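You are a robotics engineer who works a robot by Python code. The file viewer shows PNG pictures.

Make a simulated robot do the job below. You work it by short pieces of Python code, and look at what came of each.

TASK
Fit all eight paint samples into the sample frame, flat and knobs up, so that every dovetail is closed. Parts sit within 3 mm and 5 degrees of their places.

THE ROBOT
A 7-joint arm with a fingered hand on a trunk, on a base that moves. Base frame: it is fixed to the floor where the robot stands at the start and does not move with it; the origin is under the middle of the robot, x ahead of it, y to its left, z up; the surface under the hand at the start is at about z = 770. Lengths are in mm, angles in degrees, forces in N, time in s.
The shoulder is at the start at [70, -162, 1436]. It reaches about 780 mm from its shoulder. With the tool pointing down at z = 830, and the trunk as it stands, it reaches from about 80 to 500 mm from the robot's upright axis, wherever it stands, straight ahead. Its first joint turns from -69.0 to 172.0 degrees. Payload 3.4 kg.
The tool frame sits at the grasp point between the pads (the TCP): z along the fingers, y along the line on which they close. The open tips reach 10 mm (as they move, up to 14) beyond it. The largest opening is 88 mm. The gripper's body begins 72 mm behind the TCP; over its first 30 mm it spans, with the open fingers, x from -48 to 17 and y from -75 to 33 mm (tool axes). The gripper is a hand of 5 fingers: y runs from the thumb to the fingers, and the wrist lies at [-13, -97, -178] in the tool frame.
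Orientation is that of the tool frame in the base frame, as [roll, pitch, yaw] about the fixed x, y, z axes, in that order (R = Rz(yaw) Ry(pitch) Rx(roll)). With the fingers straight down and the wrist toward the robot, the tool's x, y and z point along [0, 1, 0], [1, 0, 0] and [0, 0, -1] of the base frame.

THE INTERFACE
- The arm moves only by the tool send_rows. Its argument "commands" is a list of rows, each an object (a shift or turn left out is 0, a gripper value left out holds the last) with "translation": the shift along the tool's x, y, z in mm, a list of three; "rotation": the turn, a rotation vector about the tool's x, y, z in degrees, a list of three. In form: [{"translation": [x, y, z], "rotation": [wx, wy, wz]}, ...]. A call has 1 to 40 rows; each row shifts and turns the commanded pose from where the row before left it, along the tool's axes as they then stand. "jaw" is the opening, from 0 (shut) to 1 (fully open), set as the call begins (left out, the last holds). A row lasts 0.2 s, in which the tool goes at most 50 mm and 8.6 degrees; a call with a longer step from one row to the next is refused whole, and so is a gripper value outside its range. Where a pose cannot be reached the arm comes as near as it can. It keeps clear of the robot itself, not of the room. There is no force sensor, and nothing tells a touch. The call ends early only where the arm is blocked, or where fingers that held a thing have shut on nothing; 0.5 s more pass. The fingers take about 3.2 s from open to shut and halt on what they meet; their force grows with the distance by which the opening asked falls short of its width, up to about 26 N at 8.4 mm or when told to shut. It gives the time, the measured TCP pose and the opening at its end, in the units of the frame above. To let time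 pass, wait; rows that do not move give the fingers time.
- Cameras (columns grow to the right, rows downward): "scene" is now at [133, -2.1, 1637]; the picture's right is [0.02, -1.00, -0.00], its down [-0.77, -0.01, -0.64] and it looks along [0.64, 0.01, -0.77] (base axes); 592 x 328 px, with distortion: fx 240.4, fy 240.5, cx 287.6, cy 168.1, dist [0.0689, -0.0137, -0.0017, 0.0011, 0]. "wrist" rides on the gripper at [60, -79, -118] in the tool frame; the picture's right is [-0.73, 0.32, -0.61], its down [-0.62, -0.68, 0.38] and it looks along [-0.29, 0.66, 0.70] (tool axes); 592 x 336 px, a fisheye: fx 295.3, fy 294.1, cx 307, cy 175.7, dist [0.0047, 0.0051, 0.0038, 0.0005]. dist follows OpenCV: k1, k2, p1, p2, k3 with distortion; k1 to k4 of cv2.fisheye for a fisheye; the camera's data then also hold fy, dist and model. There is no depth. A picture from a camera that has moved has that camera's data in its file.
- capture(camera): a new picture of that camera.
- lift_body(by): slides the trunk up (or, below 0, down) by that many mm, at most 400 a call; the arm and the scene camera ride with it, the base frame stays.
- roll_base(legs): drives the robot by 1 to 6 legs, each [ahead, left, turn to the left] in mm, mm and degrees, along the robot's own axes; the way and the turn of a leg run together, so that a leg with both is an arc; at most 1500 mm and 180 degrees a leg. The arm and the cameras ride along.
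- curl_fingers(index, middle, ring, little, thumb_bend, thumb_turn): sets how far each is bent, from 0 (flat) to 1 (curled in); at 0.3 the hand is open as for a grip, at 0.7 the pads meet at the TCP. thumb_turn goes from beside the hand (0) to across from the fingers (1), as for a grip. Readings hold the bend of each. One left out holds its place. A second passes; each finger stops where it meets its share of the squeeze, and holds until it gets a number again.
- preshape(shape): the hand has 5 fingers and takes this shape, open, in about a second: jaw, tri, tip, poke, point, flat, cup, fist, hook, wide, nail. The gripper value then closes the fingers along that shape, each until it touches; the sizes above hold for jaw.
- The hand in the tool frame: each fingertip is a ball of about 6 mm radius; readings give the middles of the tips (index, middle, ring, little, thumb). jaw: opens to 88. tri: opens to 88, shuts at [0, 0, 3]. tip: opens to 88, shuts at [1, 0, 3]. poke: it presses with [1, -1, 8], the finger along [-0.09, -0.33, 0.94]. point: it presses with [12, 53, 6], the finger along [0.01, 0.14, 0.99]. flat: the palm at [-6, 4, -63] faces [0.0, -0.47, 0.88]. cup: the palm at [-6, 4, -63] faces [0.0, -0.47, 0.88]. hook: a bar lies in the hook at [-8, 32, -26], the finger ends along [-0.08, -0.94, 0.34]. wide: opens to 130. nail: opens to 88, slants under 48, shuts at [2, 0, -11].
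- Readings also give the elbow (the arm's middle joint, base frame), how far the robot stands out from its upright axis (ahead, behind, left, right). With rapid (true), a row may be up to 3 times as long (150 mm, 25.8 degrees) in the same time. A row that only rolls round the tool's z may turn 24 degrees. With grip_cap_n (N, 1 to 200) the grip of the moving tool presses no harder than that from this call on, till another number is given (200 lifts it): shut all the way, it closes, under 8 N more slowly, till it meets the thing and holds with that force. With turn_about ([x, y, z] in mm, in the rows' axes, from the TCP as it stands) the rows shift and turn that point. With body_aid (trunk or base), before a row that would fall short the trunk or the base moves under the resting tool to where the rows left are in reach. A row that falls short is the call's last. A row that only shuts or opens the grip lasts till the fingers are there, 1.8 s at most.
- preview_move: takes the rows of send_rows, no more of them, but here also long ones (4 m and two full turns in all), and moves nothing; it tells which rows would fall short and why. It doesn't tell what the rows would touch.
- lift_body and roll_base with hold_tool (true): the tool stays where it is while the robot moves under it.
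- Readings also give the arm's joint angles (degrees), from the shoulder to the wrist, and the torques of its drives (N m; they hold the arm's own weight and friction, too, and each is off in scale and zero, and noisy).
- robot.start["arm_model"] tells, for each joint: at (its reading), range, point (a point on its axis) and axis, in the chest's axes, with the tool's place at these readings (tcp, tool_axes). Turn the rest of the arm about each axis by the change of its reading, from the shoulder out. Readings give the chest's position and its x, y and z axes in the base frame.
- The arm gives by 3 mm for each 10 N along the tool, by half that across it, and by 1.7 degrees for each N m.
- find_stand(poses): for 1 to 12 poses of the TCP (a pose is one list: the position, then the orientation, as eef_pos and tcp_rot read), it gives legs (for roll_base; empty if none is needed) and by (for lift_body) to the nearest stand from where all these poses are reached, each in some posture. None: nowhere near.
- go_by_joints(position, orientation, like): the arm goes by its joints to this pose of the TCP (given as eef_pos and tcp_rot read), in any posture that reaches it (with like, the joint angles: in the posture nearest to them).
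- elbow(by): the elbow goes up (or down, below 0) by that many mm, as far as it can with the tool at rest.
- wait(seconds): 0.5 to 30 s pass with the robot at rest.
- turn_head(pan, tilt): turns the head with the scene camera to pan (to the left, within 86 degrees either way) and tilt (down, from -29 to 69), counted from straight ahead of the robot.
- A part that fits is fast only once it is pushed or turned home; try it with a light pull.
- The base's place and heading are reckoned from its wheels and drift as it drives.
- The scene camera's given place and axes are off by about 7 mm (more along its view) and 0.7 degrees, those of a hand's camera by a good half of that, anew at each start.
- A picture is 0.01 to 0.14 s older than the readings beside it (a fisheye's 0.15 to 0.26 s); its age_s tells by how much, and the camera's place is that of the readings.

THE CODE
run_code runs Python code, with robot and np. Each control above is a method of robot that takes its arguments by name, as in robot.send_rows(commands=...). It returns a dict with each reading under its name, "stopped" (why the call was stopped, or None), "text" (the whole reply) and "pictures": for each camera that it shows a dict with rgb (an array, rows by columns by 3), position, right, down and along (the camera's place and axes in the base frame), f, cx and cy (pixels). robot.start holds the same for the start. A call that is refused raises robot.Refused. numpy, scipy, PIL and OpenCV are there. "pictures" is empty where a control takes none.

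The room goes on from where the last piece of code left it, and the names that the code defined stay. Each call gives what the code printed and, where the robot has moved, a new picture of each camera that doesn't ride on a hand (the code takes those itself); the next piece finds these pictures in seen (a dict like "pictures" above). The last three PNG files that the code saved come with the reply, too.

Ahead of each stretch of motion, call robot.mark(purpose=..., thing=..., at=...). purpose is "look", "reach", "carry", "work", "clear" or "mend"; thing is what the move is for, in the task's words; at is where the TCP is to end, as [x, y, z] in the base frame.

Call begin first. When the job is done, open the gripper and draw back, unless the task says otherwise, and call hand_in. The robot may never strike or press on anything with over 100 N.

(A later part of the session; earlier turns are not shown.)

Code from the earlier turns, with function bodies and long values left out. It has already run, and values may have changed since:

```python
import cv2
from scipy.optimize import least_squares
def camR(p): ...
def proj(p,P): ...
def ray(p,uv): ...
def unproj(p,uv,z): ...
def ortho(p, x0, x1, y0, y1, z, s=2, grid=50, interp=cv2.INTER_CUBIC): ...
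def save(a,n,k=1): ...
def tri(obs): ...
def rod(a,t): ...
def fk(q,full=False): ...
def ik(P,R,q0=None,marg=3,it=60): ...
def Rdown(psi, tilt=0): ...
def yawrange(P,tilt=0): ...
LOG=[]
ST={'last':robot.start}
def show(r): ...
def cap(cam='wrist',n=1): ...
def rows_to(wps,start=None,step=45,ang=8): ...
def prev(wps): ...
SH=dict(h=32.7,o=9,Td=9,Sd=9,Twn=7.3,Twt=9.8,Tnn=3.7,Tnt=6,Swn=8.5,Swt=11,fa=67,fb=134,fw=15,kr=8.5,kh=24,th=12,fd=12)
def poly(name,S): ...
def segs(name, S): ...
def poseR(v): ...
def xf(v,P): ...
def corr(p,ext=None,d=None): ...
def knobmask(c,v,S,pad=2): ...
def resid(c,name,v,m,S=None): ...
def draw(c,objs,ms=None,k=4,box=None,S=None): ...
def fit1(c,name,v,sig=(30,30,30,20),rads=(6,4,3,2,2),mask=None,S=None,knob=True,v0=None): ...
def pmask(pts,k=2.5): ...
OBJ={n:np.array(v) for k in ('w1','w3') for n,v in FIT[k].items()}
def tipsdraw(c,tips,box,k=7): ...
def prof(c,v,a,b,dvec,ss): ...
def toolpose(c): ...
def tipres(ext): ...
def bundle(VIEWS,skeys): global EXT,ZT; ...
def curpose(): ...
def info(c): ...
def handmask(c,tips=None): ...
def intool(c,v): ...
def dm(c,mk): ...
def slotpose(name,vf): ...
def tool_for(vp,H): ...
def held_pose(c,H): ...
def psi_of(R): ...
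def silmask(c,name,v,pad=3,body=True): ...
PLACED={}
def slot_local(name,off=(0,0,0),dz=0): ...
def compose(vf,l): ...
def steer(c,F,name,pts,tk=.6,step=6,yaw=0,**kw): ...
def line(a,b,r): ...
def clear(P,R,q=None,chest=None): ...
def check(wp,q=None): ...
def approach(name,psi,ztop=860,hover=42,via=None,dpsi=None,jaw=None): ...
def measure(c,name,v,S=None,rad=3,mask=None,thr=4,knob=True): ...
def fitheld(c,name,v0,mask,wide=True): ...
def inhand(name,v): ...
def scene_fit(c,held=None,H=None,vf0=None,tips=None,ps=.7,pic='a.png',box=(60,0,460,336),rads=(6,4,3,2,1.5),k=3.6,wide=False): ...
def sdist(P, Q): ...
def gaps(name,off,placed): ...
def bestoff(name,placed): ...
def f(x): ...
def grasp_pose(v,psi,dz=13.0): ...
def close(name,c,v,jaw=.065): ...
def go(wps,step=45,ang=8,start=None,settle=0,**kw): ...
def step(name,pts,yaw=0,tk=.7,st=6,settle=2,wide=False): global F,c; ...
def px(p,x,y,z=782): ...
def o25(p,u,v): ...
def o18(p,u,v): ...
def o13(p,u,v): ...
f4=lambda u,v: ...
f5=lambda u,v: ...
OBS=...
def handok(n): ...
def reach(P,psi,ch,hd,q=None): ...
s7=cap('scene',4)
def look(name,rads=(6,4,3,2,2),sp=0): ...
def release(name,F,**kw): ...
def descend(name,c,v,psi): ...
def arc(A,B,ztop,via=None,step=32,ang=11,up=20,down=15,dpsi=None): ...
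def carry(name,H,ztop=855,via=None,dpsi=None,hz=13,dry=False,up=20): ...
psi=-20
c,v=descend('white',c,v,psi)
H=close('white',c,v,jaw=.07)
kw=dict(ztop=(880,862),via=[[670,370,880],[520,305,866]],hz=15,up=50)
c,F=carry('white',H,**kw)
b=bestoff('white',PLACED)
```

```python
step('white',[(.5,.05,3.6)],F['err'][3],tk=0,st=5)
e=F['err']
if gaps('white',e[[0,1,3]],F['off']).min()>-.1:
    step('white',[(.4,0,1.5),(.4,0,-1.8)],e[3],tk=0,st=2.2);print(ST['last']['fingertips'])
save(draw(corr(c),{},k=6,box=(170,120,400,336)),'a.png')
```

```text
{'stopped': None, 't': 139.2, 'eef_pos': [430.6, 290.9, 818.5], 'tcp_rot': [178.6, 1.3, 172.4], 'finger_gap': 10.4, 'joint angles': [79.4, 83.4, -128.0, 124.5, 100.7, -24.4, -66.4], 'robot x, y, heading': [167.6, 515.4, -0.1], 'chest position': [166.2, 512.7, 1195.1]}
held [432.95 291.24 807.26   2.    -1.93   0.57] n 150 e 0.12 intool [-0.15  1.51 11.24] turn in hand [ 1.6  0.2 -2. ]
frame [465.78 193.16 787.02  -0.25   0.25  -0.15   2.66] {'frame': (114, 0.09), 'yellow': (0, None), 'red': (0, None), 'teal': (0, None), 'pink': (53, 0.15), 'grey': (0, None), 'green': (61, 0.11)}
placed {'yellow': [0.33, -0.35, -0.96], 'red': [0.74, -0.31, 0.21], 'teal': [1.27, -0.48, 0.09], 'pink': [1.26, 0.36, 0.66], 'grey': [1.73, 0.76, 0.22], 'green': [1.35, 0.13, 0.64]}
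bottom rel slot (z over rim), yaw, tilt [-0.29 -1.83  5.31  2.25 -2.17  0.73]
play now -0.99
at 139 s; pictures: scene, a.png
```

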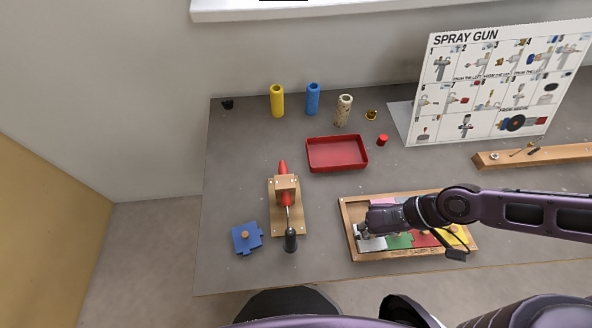

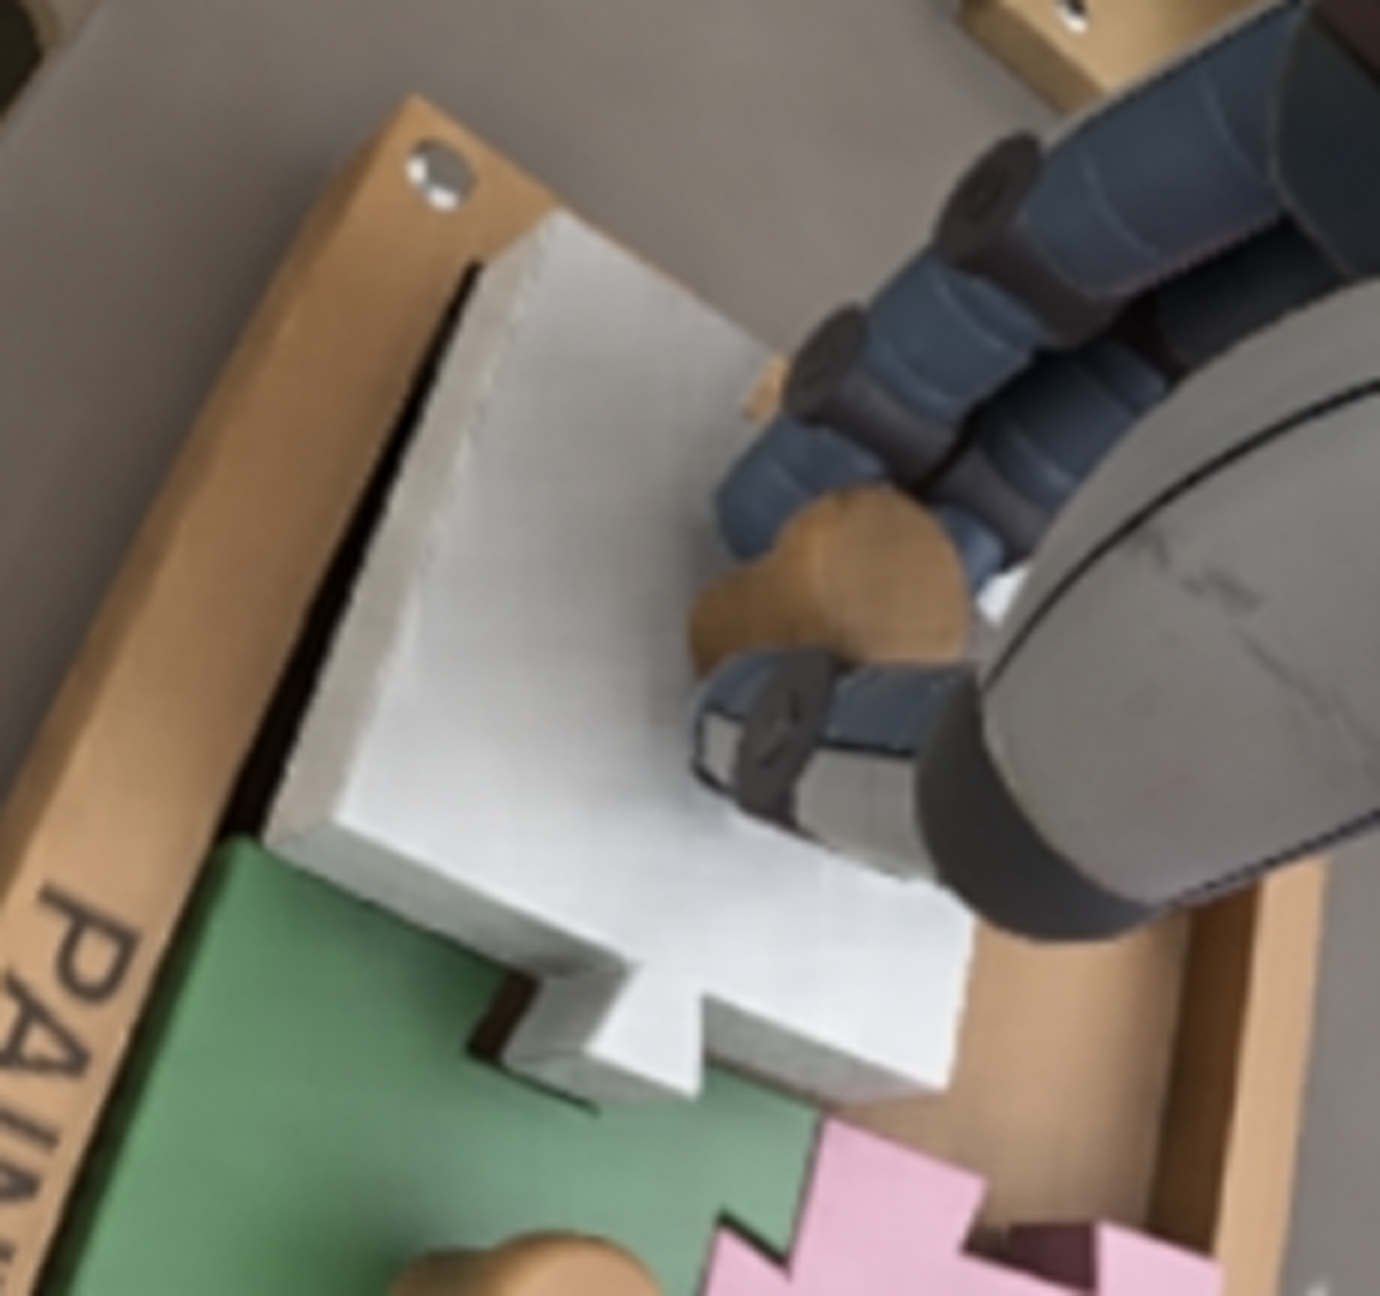

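```python
def bottom_pose(v): 
    w=np.array(v,float);w[:3]=xf(v,np.array([0,0,-SH['th']]));return w
def measure_bottom(cc,name,v,mask,rad=2):
    P=poly(name,SH);mk=mask.copy();top=np.zeros_like(mk)
    cv2.fillPoly(top,[np.round(proj(cc,xf(v,P))).astype(np.int32)],1);mk|=cv2.dilate(top,np.ones((9,9),np.uint8))
    w=bottom_pose(v);m=measure(cc,name,w,rad=rad,mask=mk,knob=False)
    cam=poseR(w).T@(cc['position']-w[:3]);D=np.roll(P,-1,0)-P;N=np.c_[D[:,1],-D[:,0]]
    vis=((cam[:2]-P[:,:2])*N).sum(1)>0
    return m[vis[m[:,0].astype(int)]]
USEB=[True]
_fitheld=fitheld
def fitheld(c,name,v0,mask,wide=True):
    v,m,e=_fitheld(c,name,v0,mask,wide);cc=corr(c)
    pr=np.r_[v0[:3],v[3],v0[4:]];sig=np.array([3,3,1,10,.6,.6])
    for rad in(3,2,2):
        m=measure(cc,name,v,rad=rad,mask=mask,knob=False);mb=measure_bottom(cc,name,v,mask,rad) if USEB[0] and v[2]>OBJ['frame'][2]+16.5 else m[:0]
        v=least_squares(lambda x:np.r_[resid(cc,name,x,m),resid(cc,name,bottom_pose(x),mb)*.7,(x-pr)/sig*.5],v,loss='cauchy',f_scale=.5).x
    if len(mb):print('bottom pts',len(mb),np.median(resid(cc,name,bottom_pose(v),mb)).round(2))
    return v,np.r_[m,mb],np.median(np.abs(resid(cc,name,v,m)))
F=scene_fit(c,'white',F['H'],F['vf'],wide=True,box=(170,120,400,336),k=6);print(ST['last']['fingertips'])
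```

```text
bottom pts 99 0.09
held [433.77 291.72 806.49   1.71  -1.12  -0.11] n 248 e 0.21 intool [-0.87  2.08 12.04] turn in hand [-0.9 -0.6  0.3]
frame [465.77 193.13 787.03  -0.26   0.24  -0.15   2.66] {'frame': (120, 0.09), 'yellow': (0, None), 'red': (0, None), 'teal': (0, None), 'pink': (53, 0.15), 'grey': (0, None), 'green': (63, 0.12)}
placed {'yellow': [0.33, -0.35, -0.96], 'red': [0.74, -0.31, 0.21], 'teal': [1.27, -0.48, 0.09], 'pink': [1.26, 0.4, 0.67], 'grey': [1.73, 0.76, 0.22], 'green': [1.36, 0.14, 0.67]}
bottom rel slot (z over rim), yaw, tilt [ 0.69 -1.12  4.52  1.97 -1.37  0.04]
[[6.1, 9.9, 3.2], [-7.9, 8.7, 3.7], [-21.4, -3.3, -55.1], [-30.8, -4.4, -58.4], [-0.9, -9.0, 2.4]]
at 139 s; pictures: a.png
```

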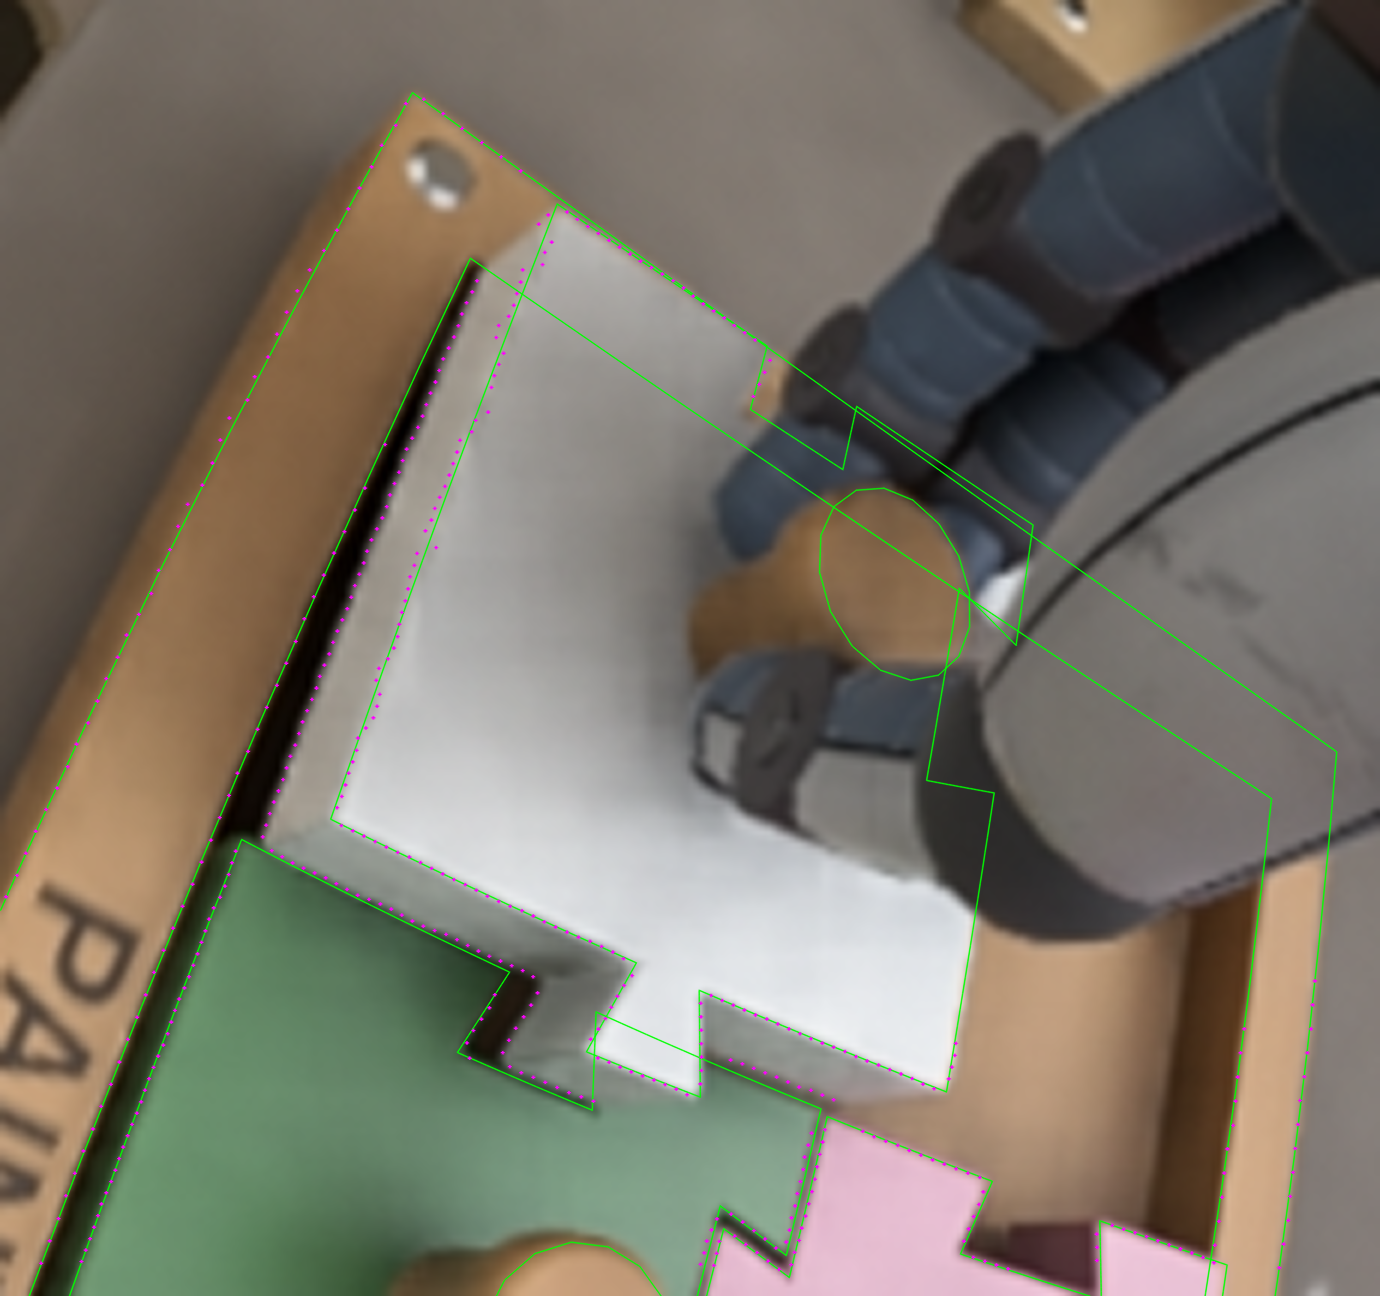

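```python
step('white',[(.5,0,3.8)],.3,tk=0,st=5)
e=F['err']
if gaps('white',e[[0,1,3]],F['off']).min()>-.1:
    step('white',[(.4,0,1.5),(.4,0,-1.8)],.6*e[3],tk=0,st=2.2);print(ST['last']['fingertips'])
save(draw(corr(c),{},k=6,box=(170,120,400,336)),'a.png')
```

```text
{'stopped': None, 't': 139.9, 'eef_pos': [431.1, 292.1, 817.8], 'tcp_rot': [178.7, 1.3, 170.9], 'finger_gap': 10.4, 'joint angles': [79.1, 83.6, -128.2, 124.8, 99.0, -23.2, -63.8], 'robot x, y, heading': [167.6, 515.4, -0.1], 'chest position': [166.1, 512.7, 1195.1]}
bottom pts 99 0.12
held [433.52 292.47 806.35   0.29  -1.17  -0.5 ] n 249 e 0.16 intool [-0.76  2.   11.92] turn in hand [ 0.  -0.4 -0. ]
frame [465.07 192.37 787.66  -0.3    0.22  -0.27   2.64] {'frame': (122, 0.09), 'yellow': (0, None), 'red': (0, None), 'teal': (0, None), 'pink': (53, 0.13), 'grey': (0, None), 'green': (59, 0.09)}
placed {'yellow': [0.33, -0.35, -0.96], 'red': [0.74, -0.31, 0.21], 'teal': [1.27, -0.48, 0.09], 'pink': [1.33, 0.38, 0.71], 'grey': [1.73, 0.76, 0.22], 'green': [1.36, 0.07, 0.72]}
bottom rel slot (z over rim), yaw, tilt [ 1.19  0.35  3.86  0.59 -1.39 -0.23]
play now 0.2
{'stopped': None, 't': 141.2, 'eef_pos': [430.3, 290.1, 812.4], 'tcp_rot': [178.7, 1.3, 170.8], 'finger_gap': 10.4, 'joint angles': [78.2, 83.0, -128.4, 124.1, 99.4, -22.2, -64.8], 'robot x, y, heading': [167.6, 515.4, -0.1], 'chest position': [166.1, 512.7, 1195.1]}
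held [432.09 292.79 801.05   0.46  -1.56   0.09] n 149 e 0.12 intool [-0.38  1.66 11.47] turn in hand [ 0.6  0.5 -0.2]
frame [465.15 193.56 786.54  -0.3    0.27  -0.27   2.64] {'frame': (104, 0.06), 'yellow': (0, None), 'red': (0, None), 'teal': (0, None), 'pink': (52, 0.17), 'grey': (0, None), 'green': (54, 0.08)}
placed {'yellow': [0.33, -0.35, -0.96], 'red': [0.74, -0.31, 0.21], 'teal': [1.27, -0.48, 0.09], 'pink': [1.43, 0.32, 0.8], 'grey': [1.73, 0.76, 0.22], 'green': [1.37, 0.02, 0.76]}
bottom rel slot (z over rim), yaw, tilt [-0.5  -0.64 -0.39  0.76 -1.83  0.36]
play now -0.09
[[6.1, 9.9, 3.2], [-7.9, 8.7, 3.7], [-21.4, -3.3, -55.1], [-30.8, -4.4, -58.4], [-0.9, -9.0, 2.4]]
at 141 s; pictures: scene, a.png
```

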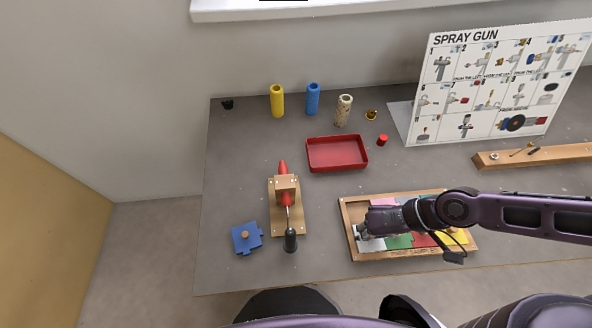

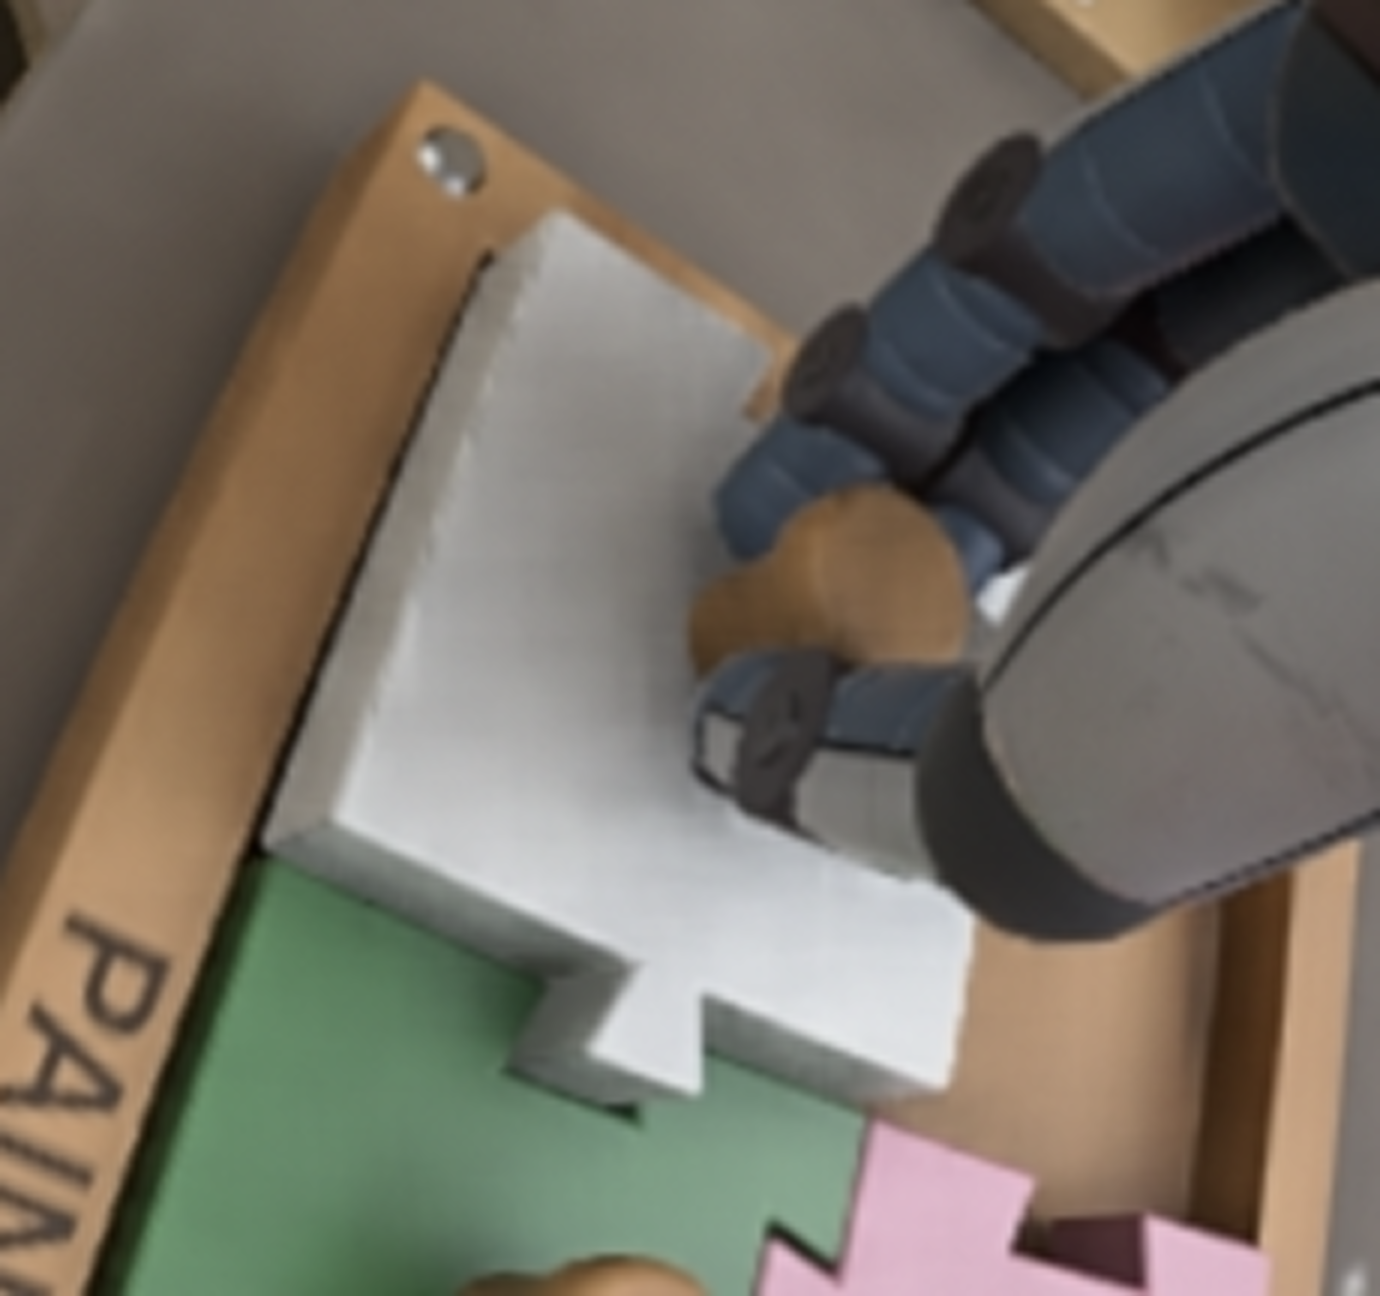

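```python
e=F['err']
step('white',[(-.3,-.4,-4.5)],e[3],tk=0,st=2.2,settle=1)
e=F['err']
if e[2]<-3 and np.abs(e[4:]).max()<3:
    step('white',[(-.4,-.1,-12)],.2,tk=.5,st=3);print(ST['last']['fingertips'])
save(draw(corr(c),{},k=6,box=(170,120,400,336)),'a.png')
```

```text
{'stopped': None, 't': 141.9, 'eef_pos': [429.8, 291.9, 809.5], 'tcp_rot': [178.7, 1.3, 170.8], 'finger_gap': 10.3, 'joint angles': [71.4, 82.8, -121.5, 123.7, 98.3, -22.5, -64.0], 'robot x, y, heading': [167.6, 515.4, -0.1], 'chest position': [166.0, 512.4, 1195.1]}
held [432.31 293.12 797.16  -0.17  -1.22   0.19] n 151 e 0.1 intool [-0.48  1.34 11.5 ] turn in hand [-0.4  0.1  0.6]
frame [464.88 193.2  785.22  -0.34   0.2   -0.21   2.65] {'frame': (113, 0.12), 'yellow': (0, None), 'red': (0, None), 'teal': (0, None), 'pink': (48, 0.13), 'grey': (0, None), 'green': (51, 0.07)}
placed {'yellow': [0.33, -0.35, -0.96], 'red': [0.74, -0.31, 0.21], 'teal': [1.27, -0.48, 0.09], 'pink': [1.39, 0.37, 0.77], 'grey': [1.73, 0.76, 0.22], 'green': [1.35, 0.15, 0.6]}
bottom rel slot (z over rim), yaw, tilt [-0.12  0.1  -2.89  0.17 -1.42  0.4 ]
play now 0.1
at 142 s; pictures: scene, a.png
```

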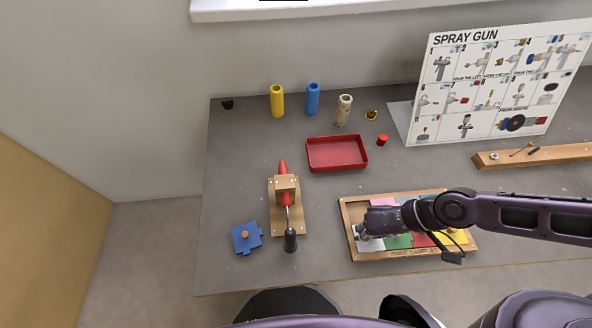

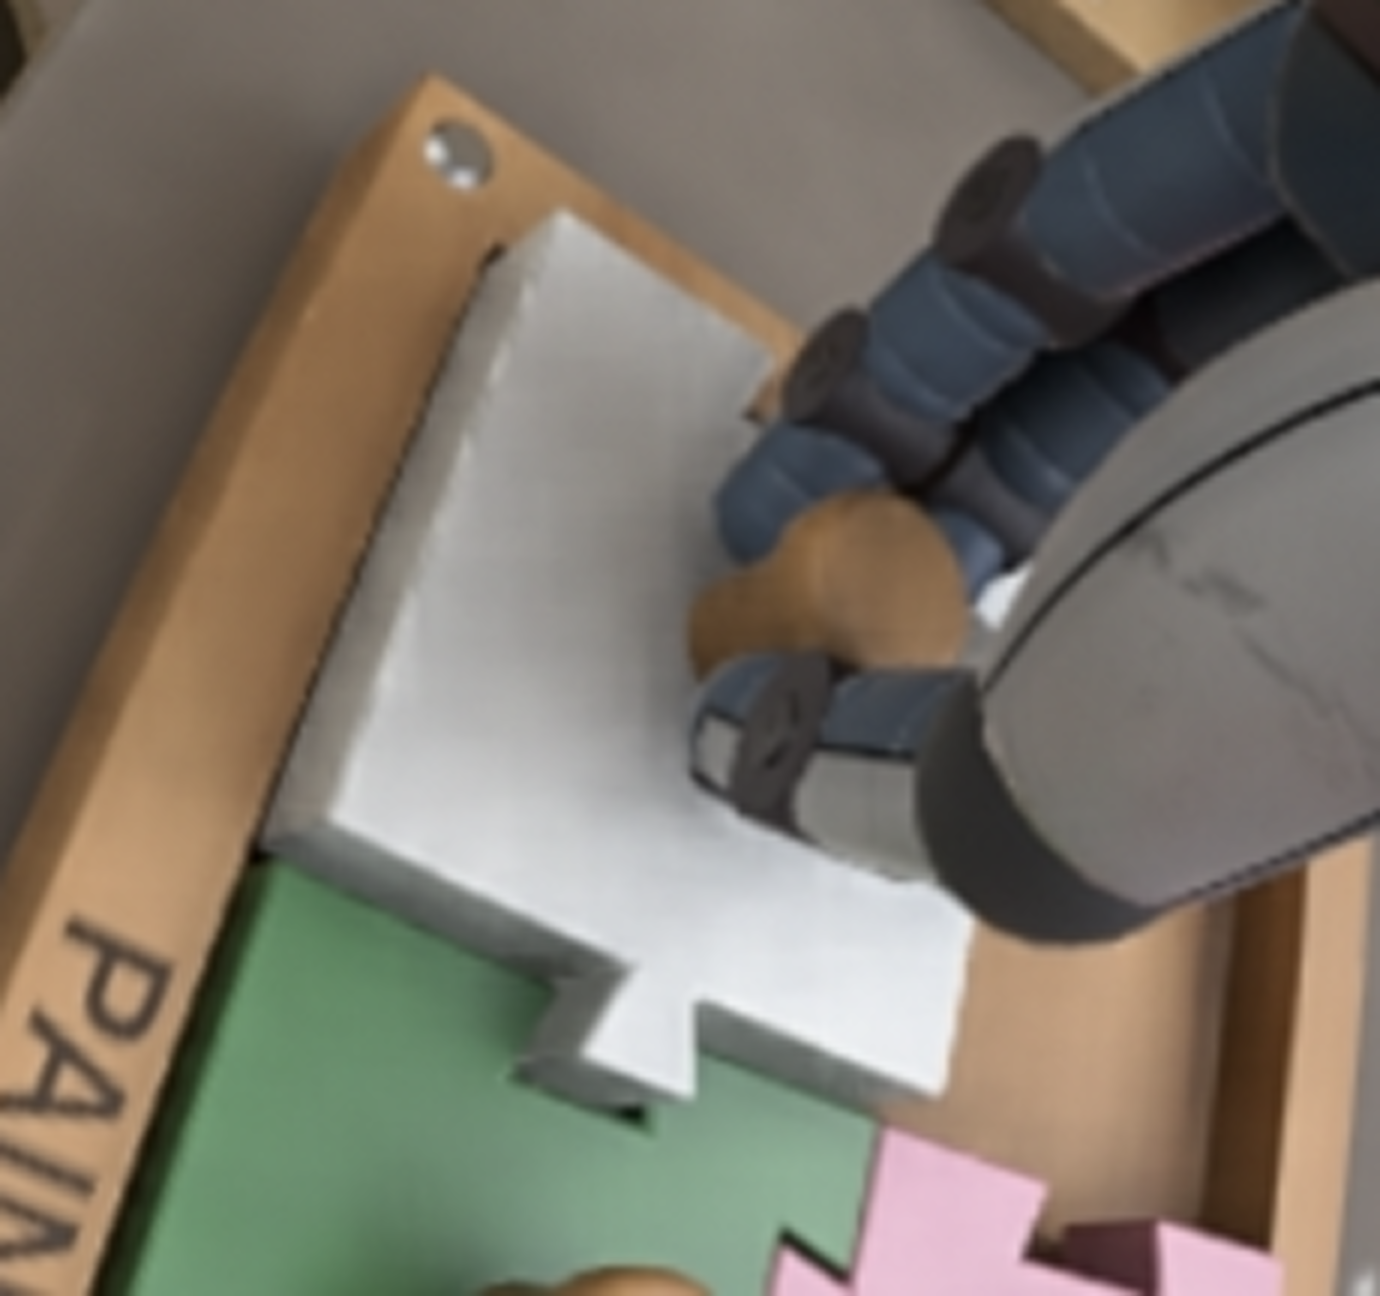

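```python
step('white',[(-.2,-.1,-11.5)],.2,tk=0,st=3);print(ST['last']['fingertips'])
save(draw(corr(c),{},k=6,box=(170,120,400,336)),'a.png')
```

```text
{'stopped': None, 't': 143.0, 'eef_pos': [431.3, 291.7, 803.2], 'tcp_rot': [178.5, 1.4, 170.8], 'finger_gap': 10.4, 'joint angles': [70.2, 81.9, -121.7, 122.4, 99.5, -21.1, -65.8], 'robot x, y, heading': [167.6, 515.4, -0.1], 'chest position': [165.7, 513.0, 1195.3]}
held [433.3  293.01 791.22  -0.31  -0.48   0.47] n 149 e 0.1 intool [-0.7   1.5  11.15] turn in hand [-0.6  0.5  0.1]
frame [465.88 193.42 786.94  -0.25   0.33  -0.2    2.63] {'frame': (110, 0.07), 'yellow': (0, None), 'red': (0, None), 'teal': (0, None), 'pink': (51, 0.16), 'grey': (0, None), 'green': (53, 0.08)}
placed {'yellow': [0.33, -0.35, -0.96], 'red': [0.74, -0.31, 0.21], 'teal': [1.27, -0.48, 0.09], 'pink': [1.59, 0.18, 0.74], 'grey': [1.73, 0.76, 0.22], 'green': [1.37, 0.02, 0.66]}
bottom rel slot (z over rim), yaw, tilt [ -0.06  -0.03 -10.79  -0.07  -0.81   0.67]
play now -0.01
[[7.1, 8.8, 3.1], [-7.3, 8.5, 2.6], [-21.4, -3.3, -55.1], [-30.8, -4.4, -58.4], [-1.4, -10.4, 1.8]]
at 143 s; pictures: scene, a.png
```

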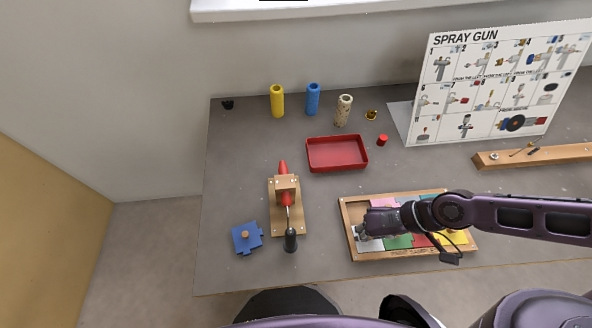

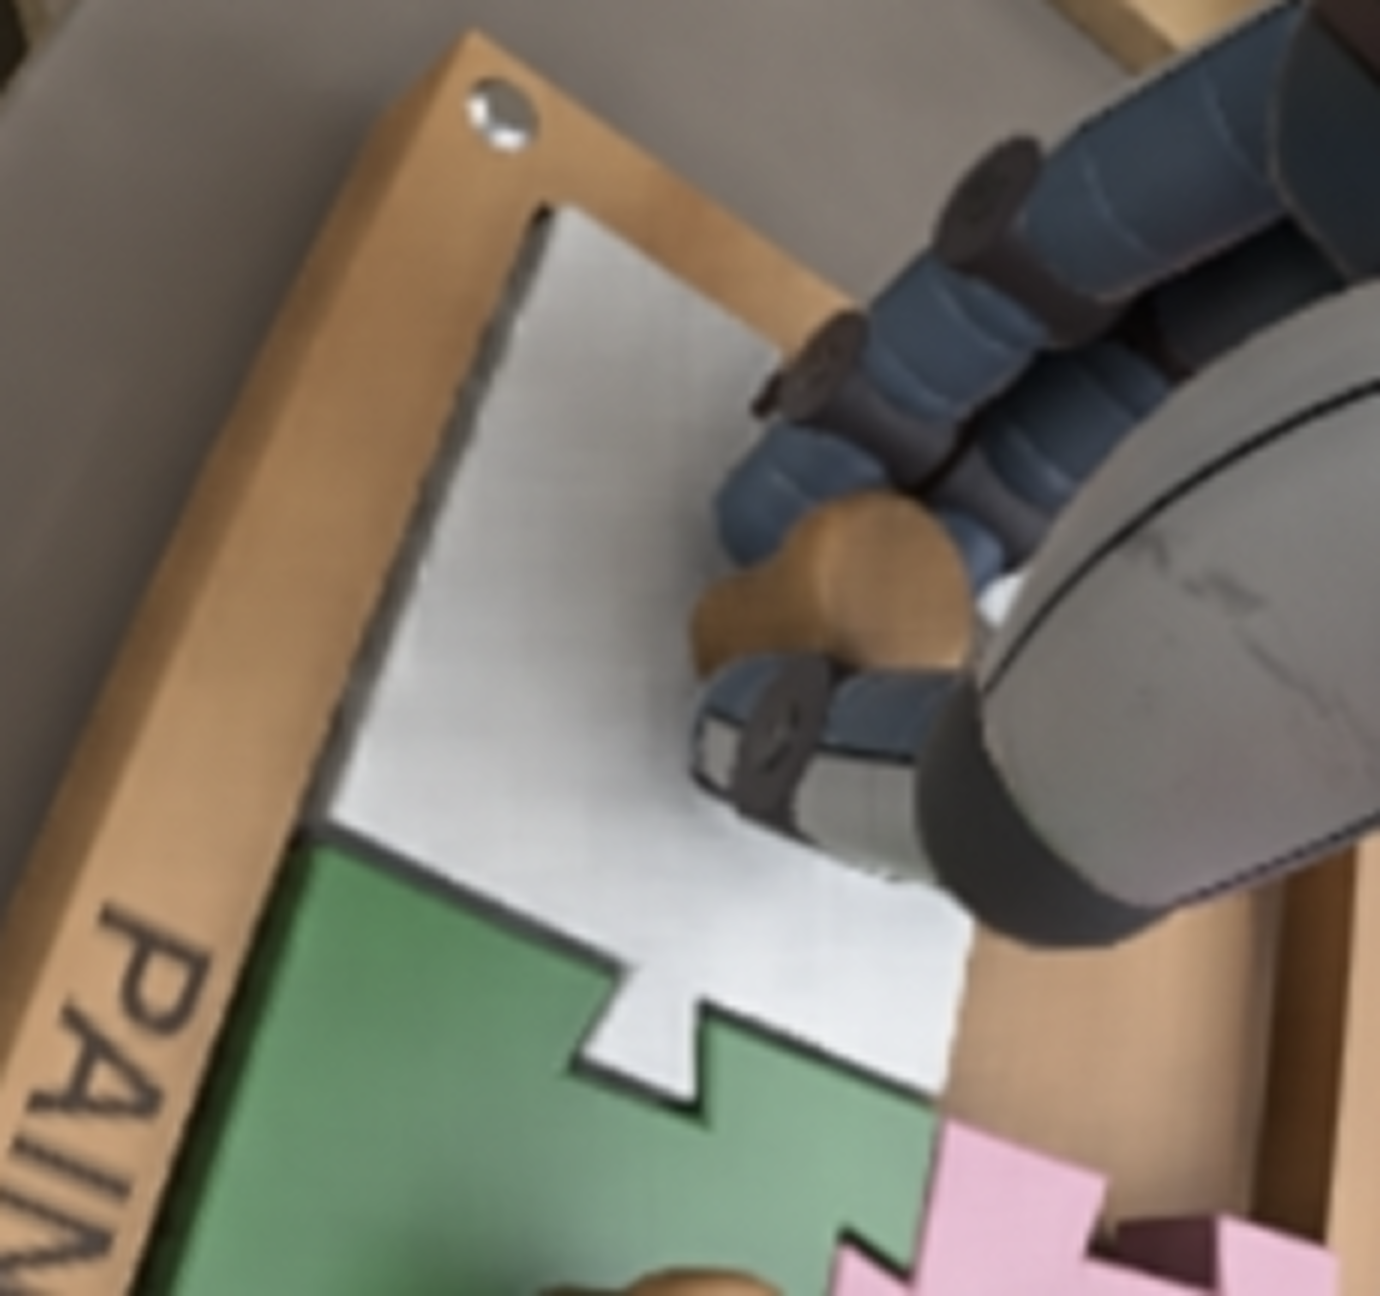

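```python
c,F2=release('white',F,pic='b.png')
wh=[cc for cc in LOG if cc['model']=='fisheye' and 80<psi_of(toolpose(cc)[1])<86][0]
s7c=dict(s7);s7c['position']=s7['position']-[10,4,0]
print('spindle top',tri([(corr(wh),np.array([60+1262/3.6,28/3.6])),(s7c,np.array([728/2.5,583/2.5]))]))
print('flange',tri([(corr(wh),np.array([60+978/3.6,262/3.6])),(s7c,np.array([727/2.5,614/2.5]))]))
o=draw(corr(wh),{'blue':OBJ['blue']},k=3.6,box=(192,0,592,200))
for k in('roller','post'):
    for u in proj(corr(wh),OBS[k][:,:3]):cv2.circle(o,tuple(int(z) for z in (u-[192,0]+.5)*3.6),2,(0,255,0),-1)
save(o,'a.png')
vb=fit1(corr(s7c),'blue',OBJ['blue'],sig=(15,15,.1,10),rads=(4,3,2,1.5),knob=False)[0];print(vb,fit1(corr(s7c),'grey',[633,630.6,781,-20],sig=(15,15,.1,10),rads=(4,3,2,1.5),knob=False)[0])
OBJ['blue']=vb
print(handok('blue'))
for cz in(1195,1240,1280,1320):
    ch=np.array([166,513,cz]);S_=slotpose('blue',OBJ['frame'])[:3]
    print(cz,[psi for psi in range(-30,61,10) if all(reach(P,a,ch,0)[1]<1 for P,a in((vb[:3]+[0,0,13],psi),(vb[:3]+[0,0,70],psi),(vb[:3]+[50,0,145],psi),(np.array([580,495,925]),psi-7),(S_+[0,0,16],psi-14),(S_+[0,0,70],psi-14)))])
```

```text
{'stopped': None, 't': 144.6, 'eef_pos': [431.6, 293.4, 804.1], 'tcp_rot': [179.0, 1.5, 170.9], 'finger_gap': 36.3, 'joint angles': [70.4, 81.8, -121.7, 122.6, 98.6, -21.4, -64.7], 'robot x, y, heading': [167.6, 515.5, -0.1], 'chest position': [166.0, 513.5, 1194.4]}
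[[7.3, 23.4, 3.2], [-7.2, 23.5, 4.8], [-21.5, -5.5, -48.3], [-30.9, -6.8, -52.6], [0.3, -25.4, 3.3]]
frame [465.61 193.79 788.27  -0.2    0.14  -0.07   2.67] {'frame': (140, 0.15), 'yellow': (0, None), 'red': (0, None), 'teal': (0, None), 'pink': (42, 0.14), 'grey': (0, None), 'green': (116, 0.1), 'white': (153, 0.1)}
placed {'yellow': [0.33, -0.35, -0.96], 'red': [0.74, -0.31, 0.21], 'teal': [1.27, -0.48, 0.09], 'pink': [1.41, 0.62, 0.94], 'grey': [1.73, 0.76, 0.22], 'green': [1.11, -0.78, 0.38], 'white': [0.15, -0.66, 0.43]}
spindle top (array([428.72546848, 481.52836565, 903.98074889]), [array([-3.2, -2.1]), array([ 0.2, -1.7])])
flange (array([430.18435965, 481.43062225, 797.93896773]), [array([-1.9, -1.2]), array([ 0., -1.])])
[465.23572727 590.24005041 780.99866729  14.2141688 ] [630.72676821 634.96599837 781.00106102 -19.09400827]
{-90: 24, -75: 15, -60: 17, -45: 9, -30: 13, -15: 23, 0: 30, 15: 18, 30: 6, 45: -6, 60: -17, 75: -11, 90: -8, 105: -30, 120: -18, 135: 8, 150: 13, 165: 16, 180: 14}
1195 [30, 40, 50, 60]
1240 [30, 40, 50, 60]
1280 [20, 30, 40, 50, 60]
1320 [-10, 0, 10, 20, 30, 40, 50, 60]
at 145 s; pictures: scene, b.png, a.png
```

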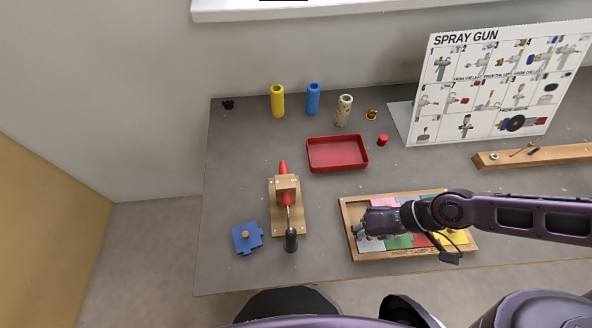

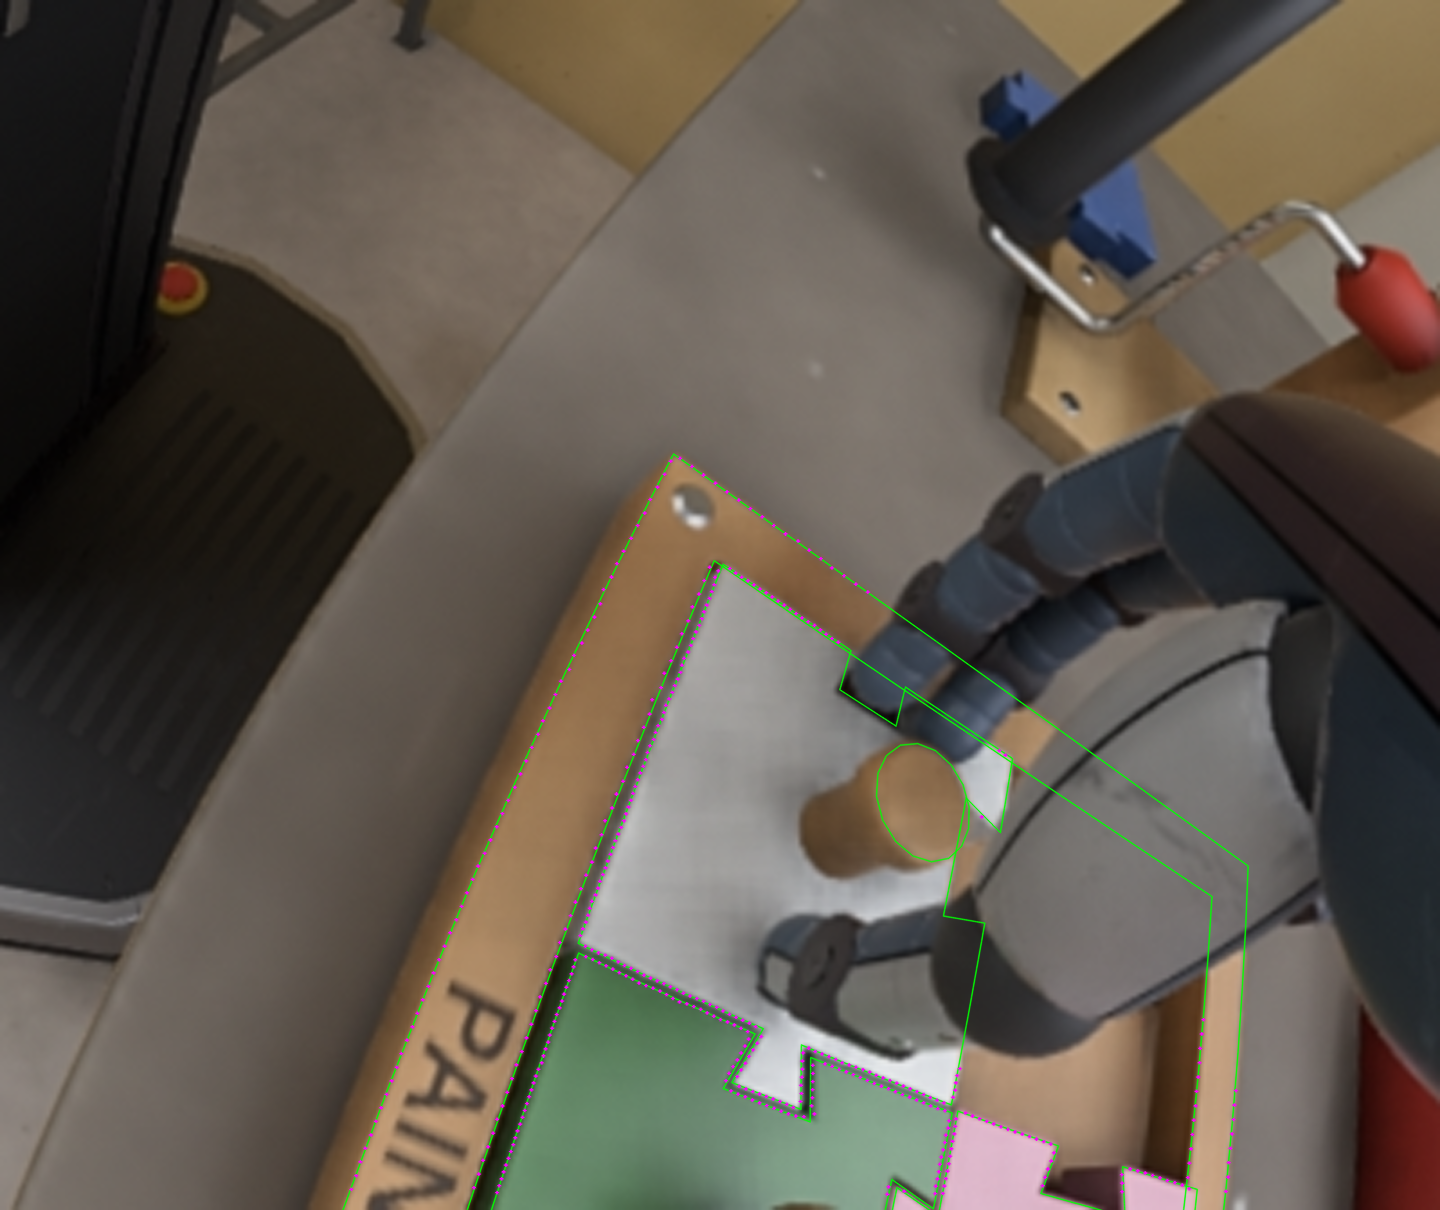

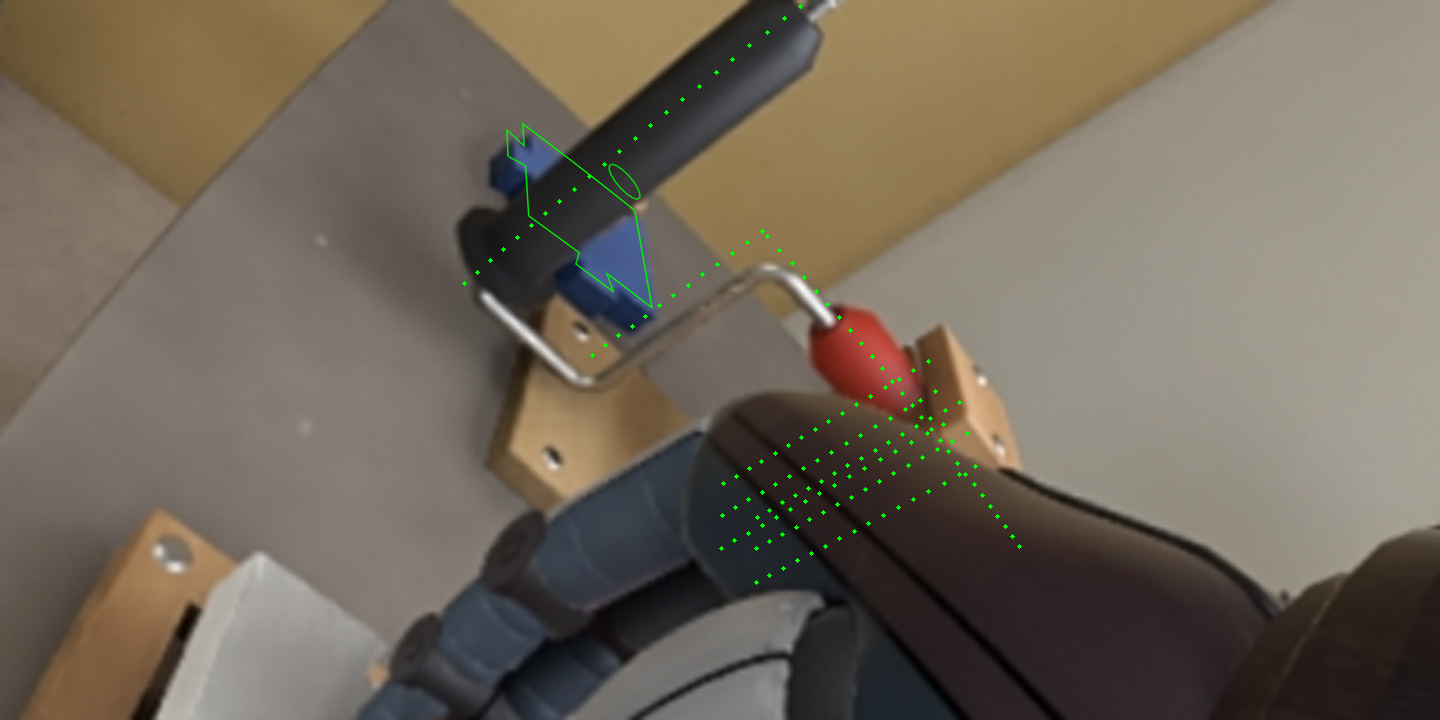

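```python
OBJ['blue']=np.array([467.5,586,781,14.])
OBS['roller']=np.r_[line([431,480,780],[431,480,905],15),line([431,480,905],[431,480,928],6)]
OBS['post']=OBS['post']+[3,-7,3,0]
robot.mark(purpose='clear',thing='white paint sample',at=[431,293,944])
r=robot.lift_body(by=140);show(r)
c10=cap('wrist',4);F10=scene_fit(c10,pic='a.png',box=(0,0,500,336),k=3)
A=curpose()
for psi in(0,5,10):
    G=grasp_pose(OBJ['blue'],psi)
    wp=arc(A,G,(0,900),via=[[560,400,925],[570,520,920],[525,590,905]],step=40,down=60);check(wp);r=prev(wp)
```

```text
{'stopped': None, 't': 146.9, 'eef_pos': [430.6, 290.6, 939.6], 'tcp_rot': [178.8, 1.4, 170.9], 'finger_gap': 34.3, 'joint angles': [68.8, 81.5, -121.0, 122.0, 99.3, -20.7, -65.8], 'robot x, y, heading': [167.6, 515.4, -0.1], 'chest position': [166.7, 511.3, 1333.5]}
frame [465.08 193.02 786.55  -0.28  -0.21  -0.04   2.69] {'frame': (120, 0.07), 'yellow': (0, None), 'red': (0, None), 'teal': (0, None), 'pink': (44, 0.07), 'grey': (0, None), 'green': (79, 0.11), 'white': (138, 0.06)}
placed {'yellow': [0.33, -0.35, -0.96], 'red': [0.74, -0.31, 0.21], 'teal': [1.27, -0.48, 0.09], 'pink': [1.02, 0.35, 0.97], 'grey': [1.73, 0.76, 0.22], 'green': [1.17, 0.0, 0.28], 'white': [0.3, -1.13, 0.29]}
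n 15 ikerr 0.2 q [-12.  -3. -45.  90. -40. -60.  55.] {'roller': (35, 3, 14), 'post': (27, 0, 7)}
every row is in reach
fingertips at the last pose, as now bent (base frame): [[489.0, 594.0, 793.0], [489.0, 580.0, 792.0], [460.0, 566.0, 843.0], [459.0, 556.0, 848.0], [443.0, 588.0, 794.0]]
n 15 ikerr 8.8 q [  58.   -8. -144.   91.   16.  -77.  140.] {'roller': (31, 3, 14), 'post': (27, 0, 7)}
every row is in reach
fingertips at the last pose, as now bent (base frame): [[488.0, 596.0, 793.0], [489.0, 582.0, 792.0], [462.0, 566.0, 843.0], [462.0, 556.0, 848.0], [443.0, 586.0, 794.0]]
n 15 ikerr 0.2 q [ -6.   4. -53.  92. -31. -59.  52.] {'roller': (28, 3, 14), 'post': (27, 0, 7)}
every row is in reach
fingertips at the last pose, as now bent (base frame): [[488.0, 598.0, 793.0], [490.0, 584.0, 792.0], [464.0, 565.0, 843.0], [465.0, 555.0, 848.0], [443.0, 583.0, 794.0]]
at 147 s; pictures: scene, a.png
```

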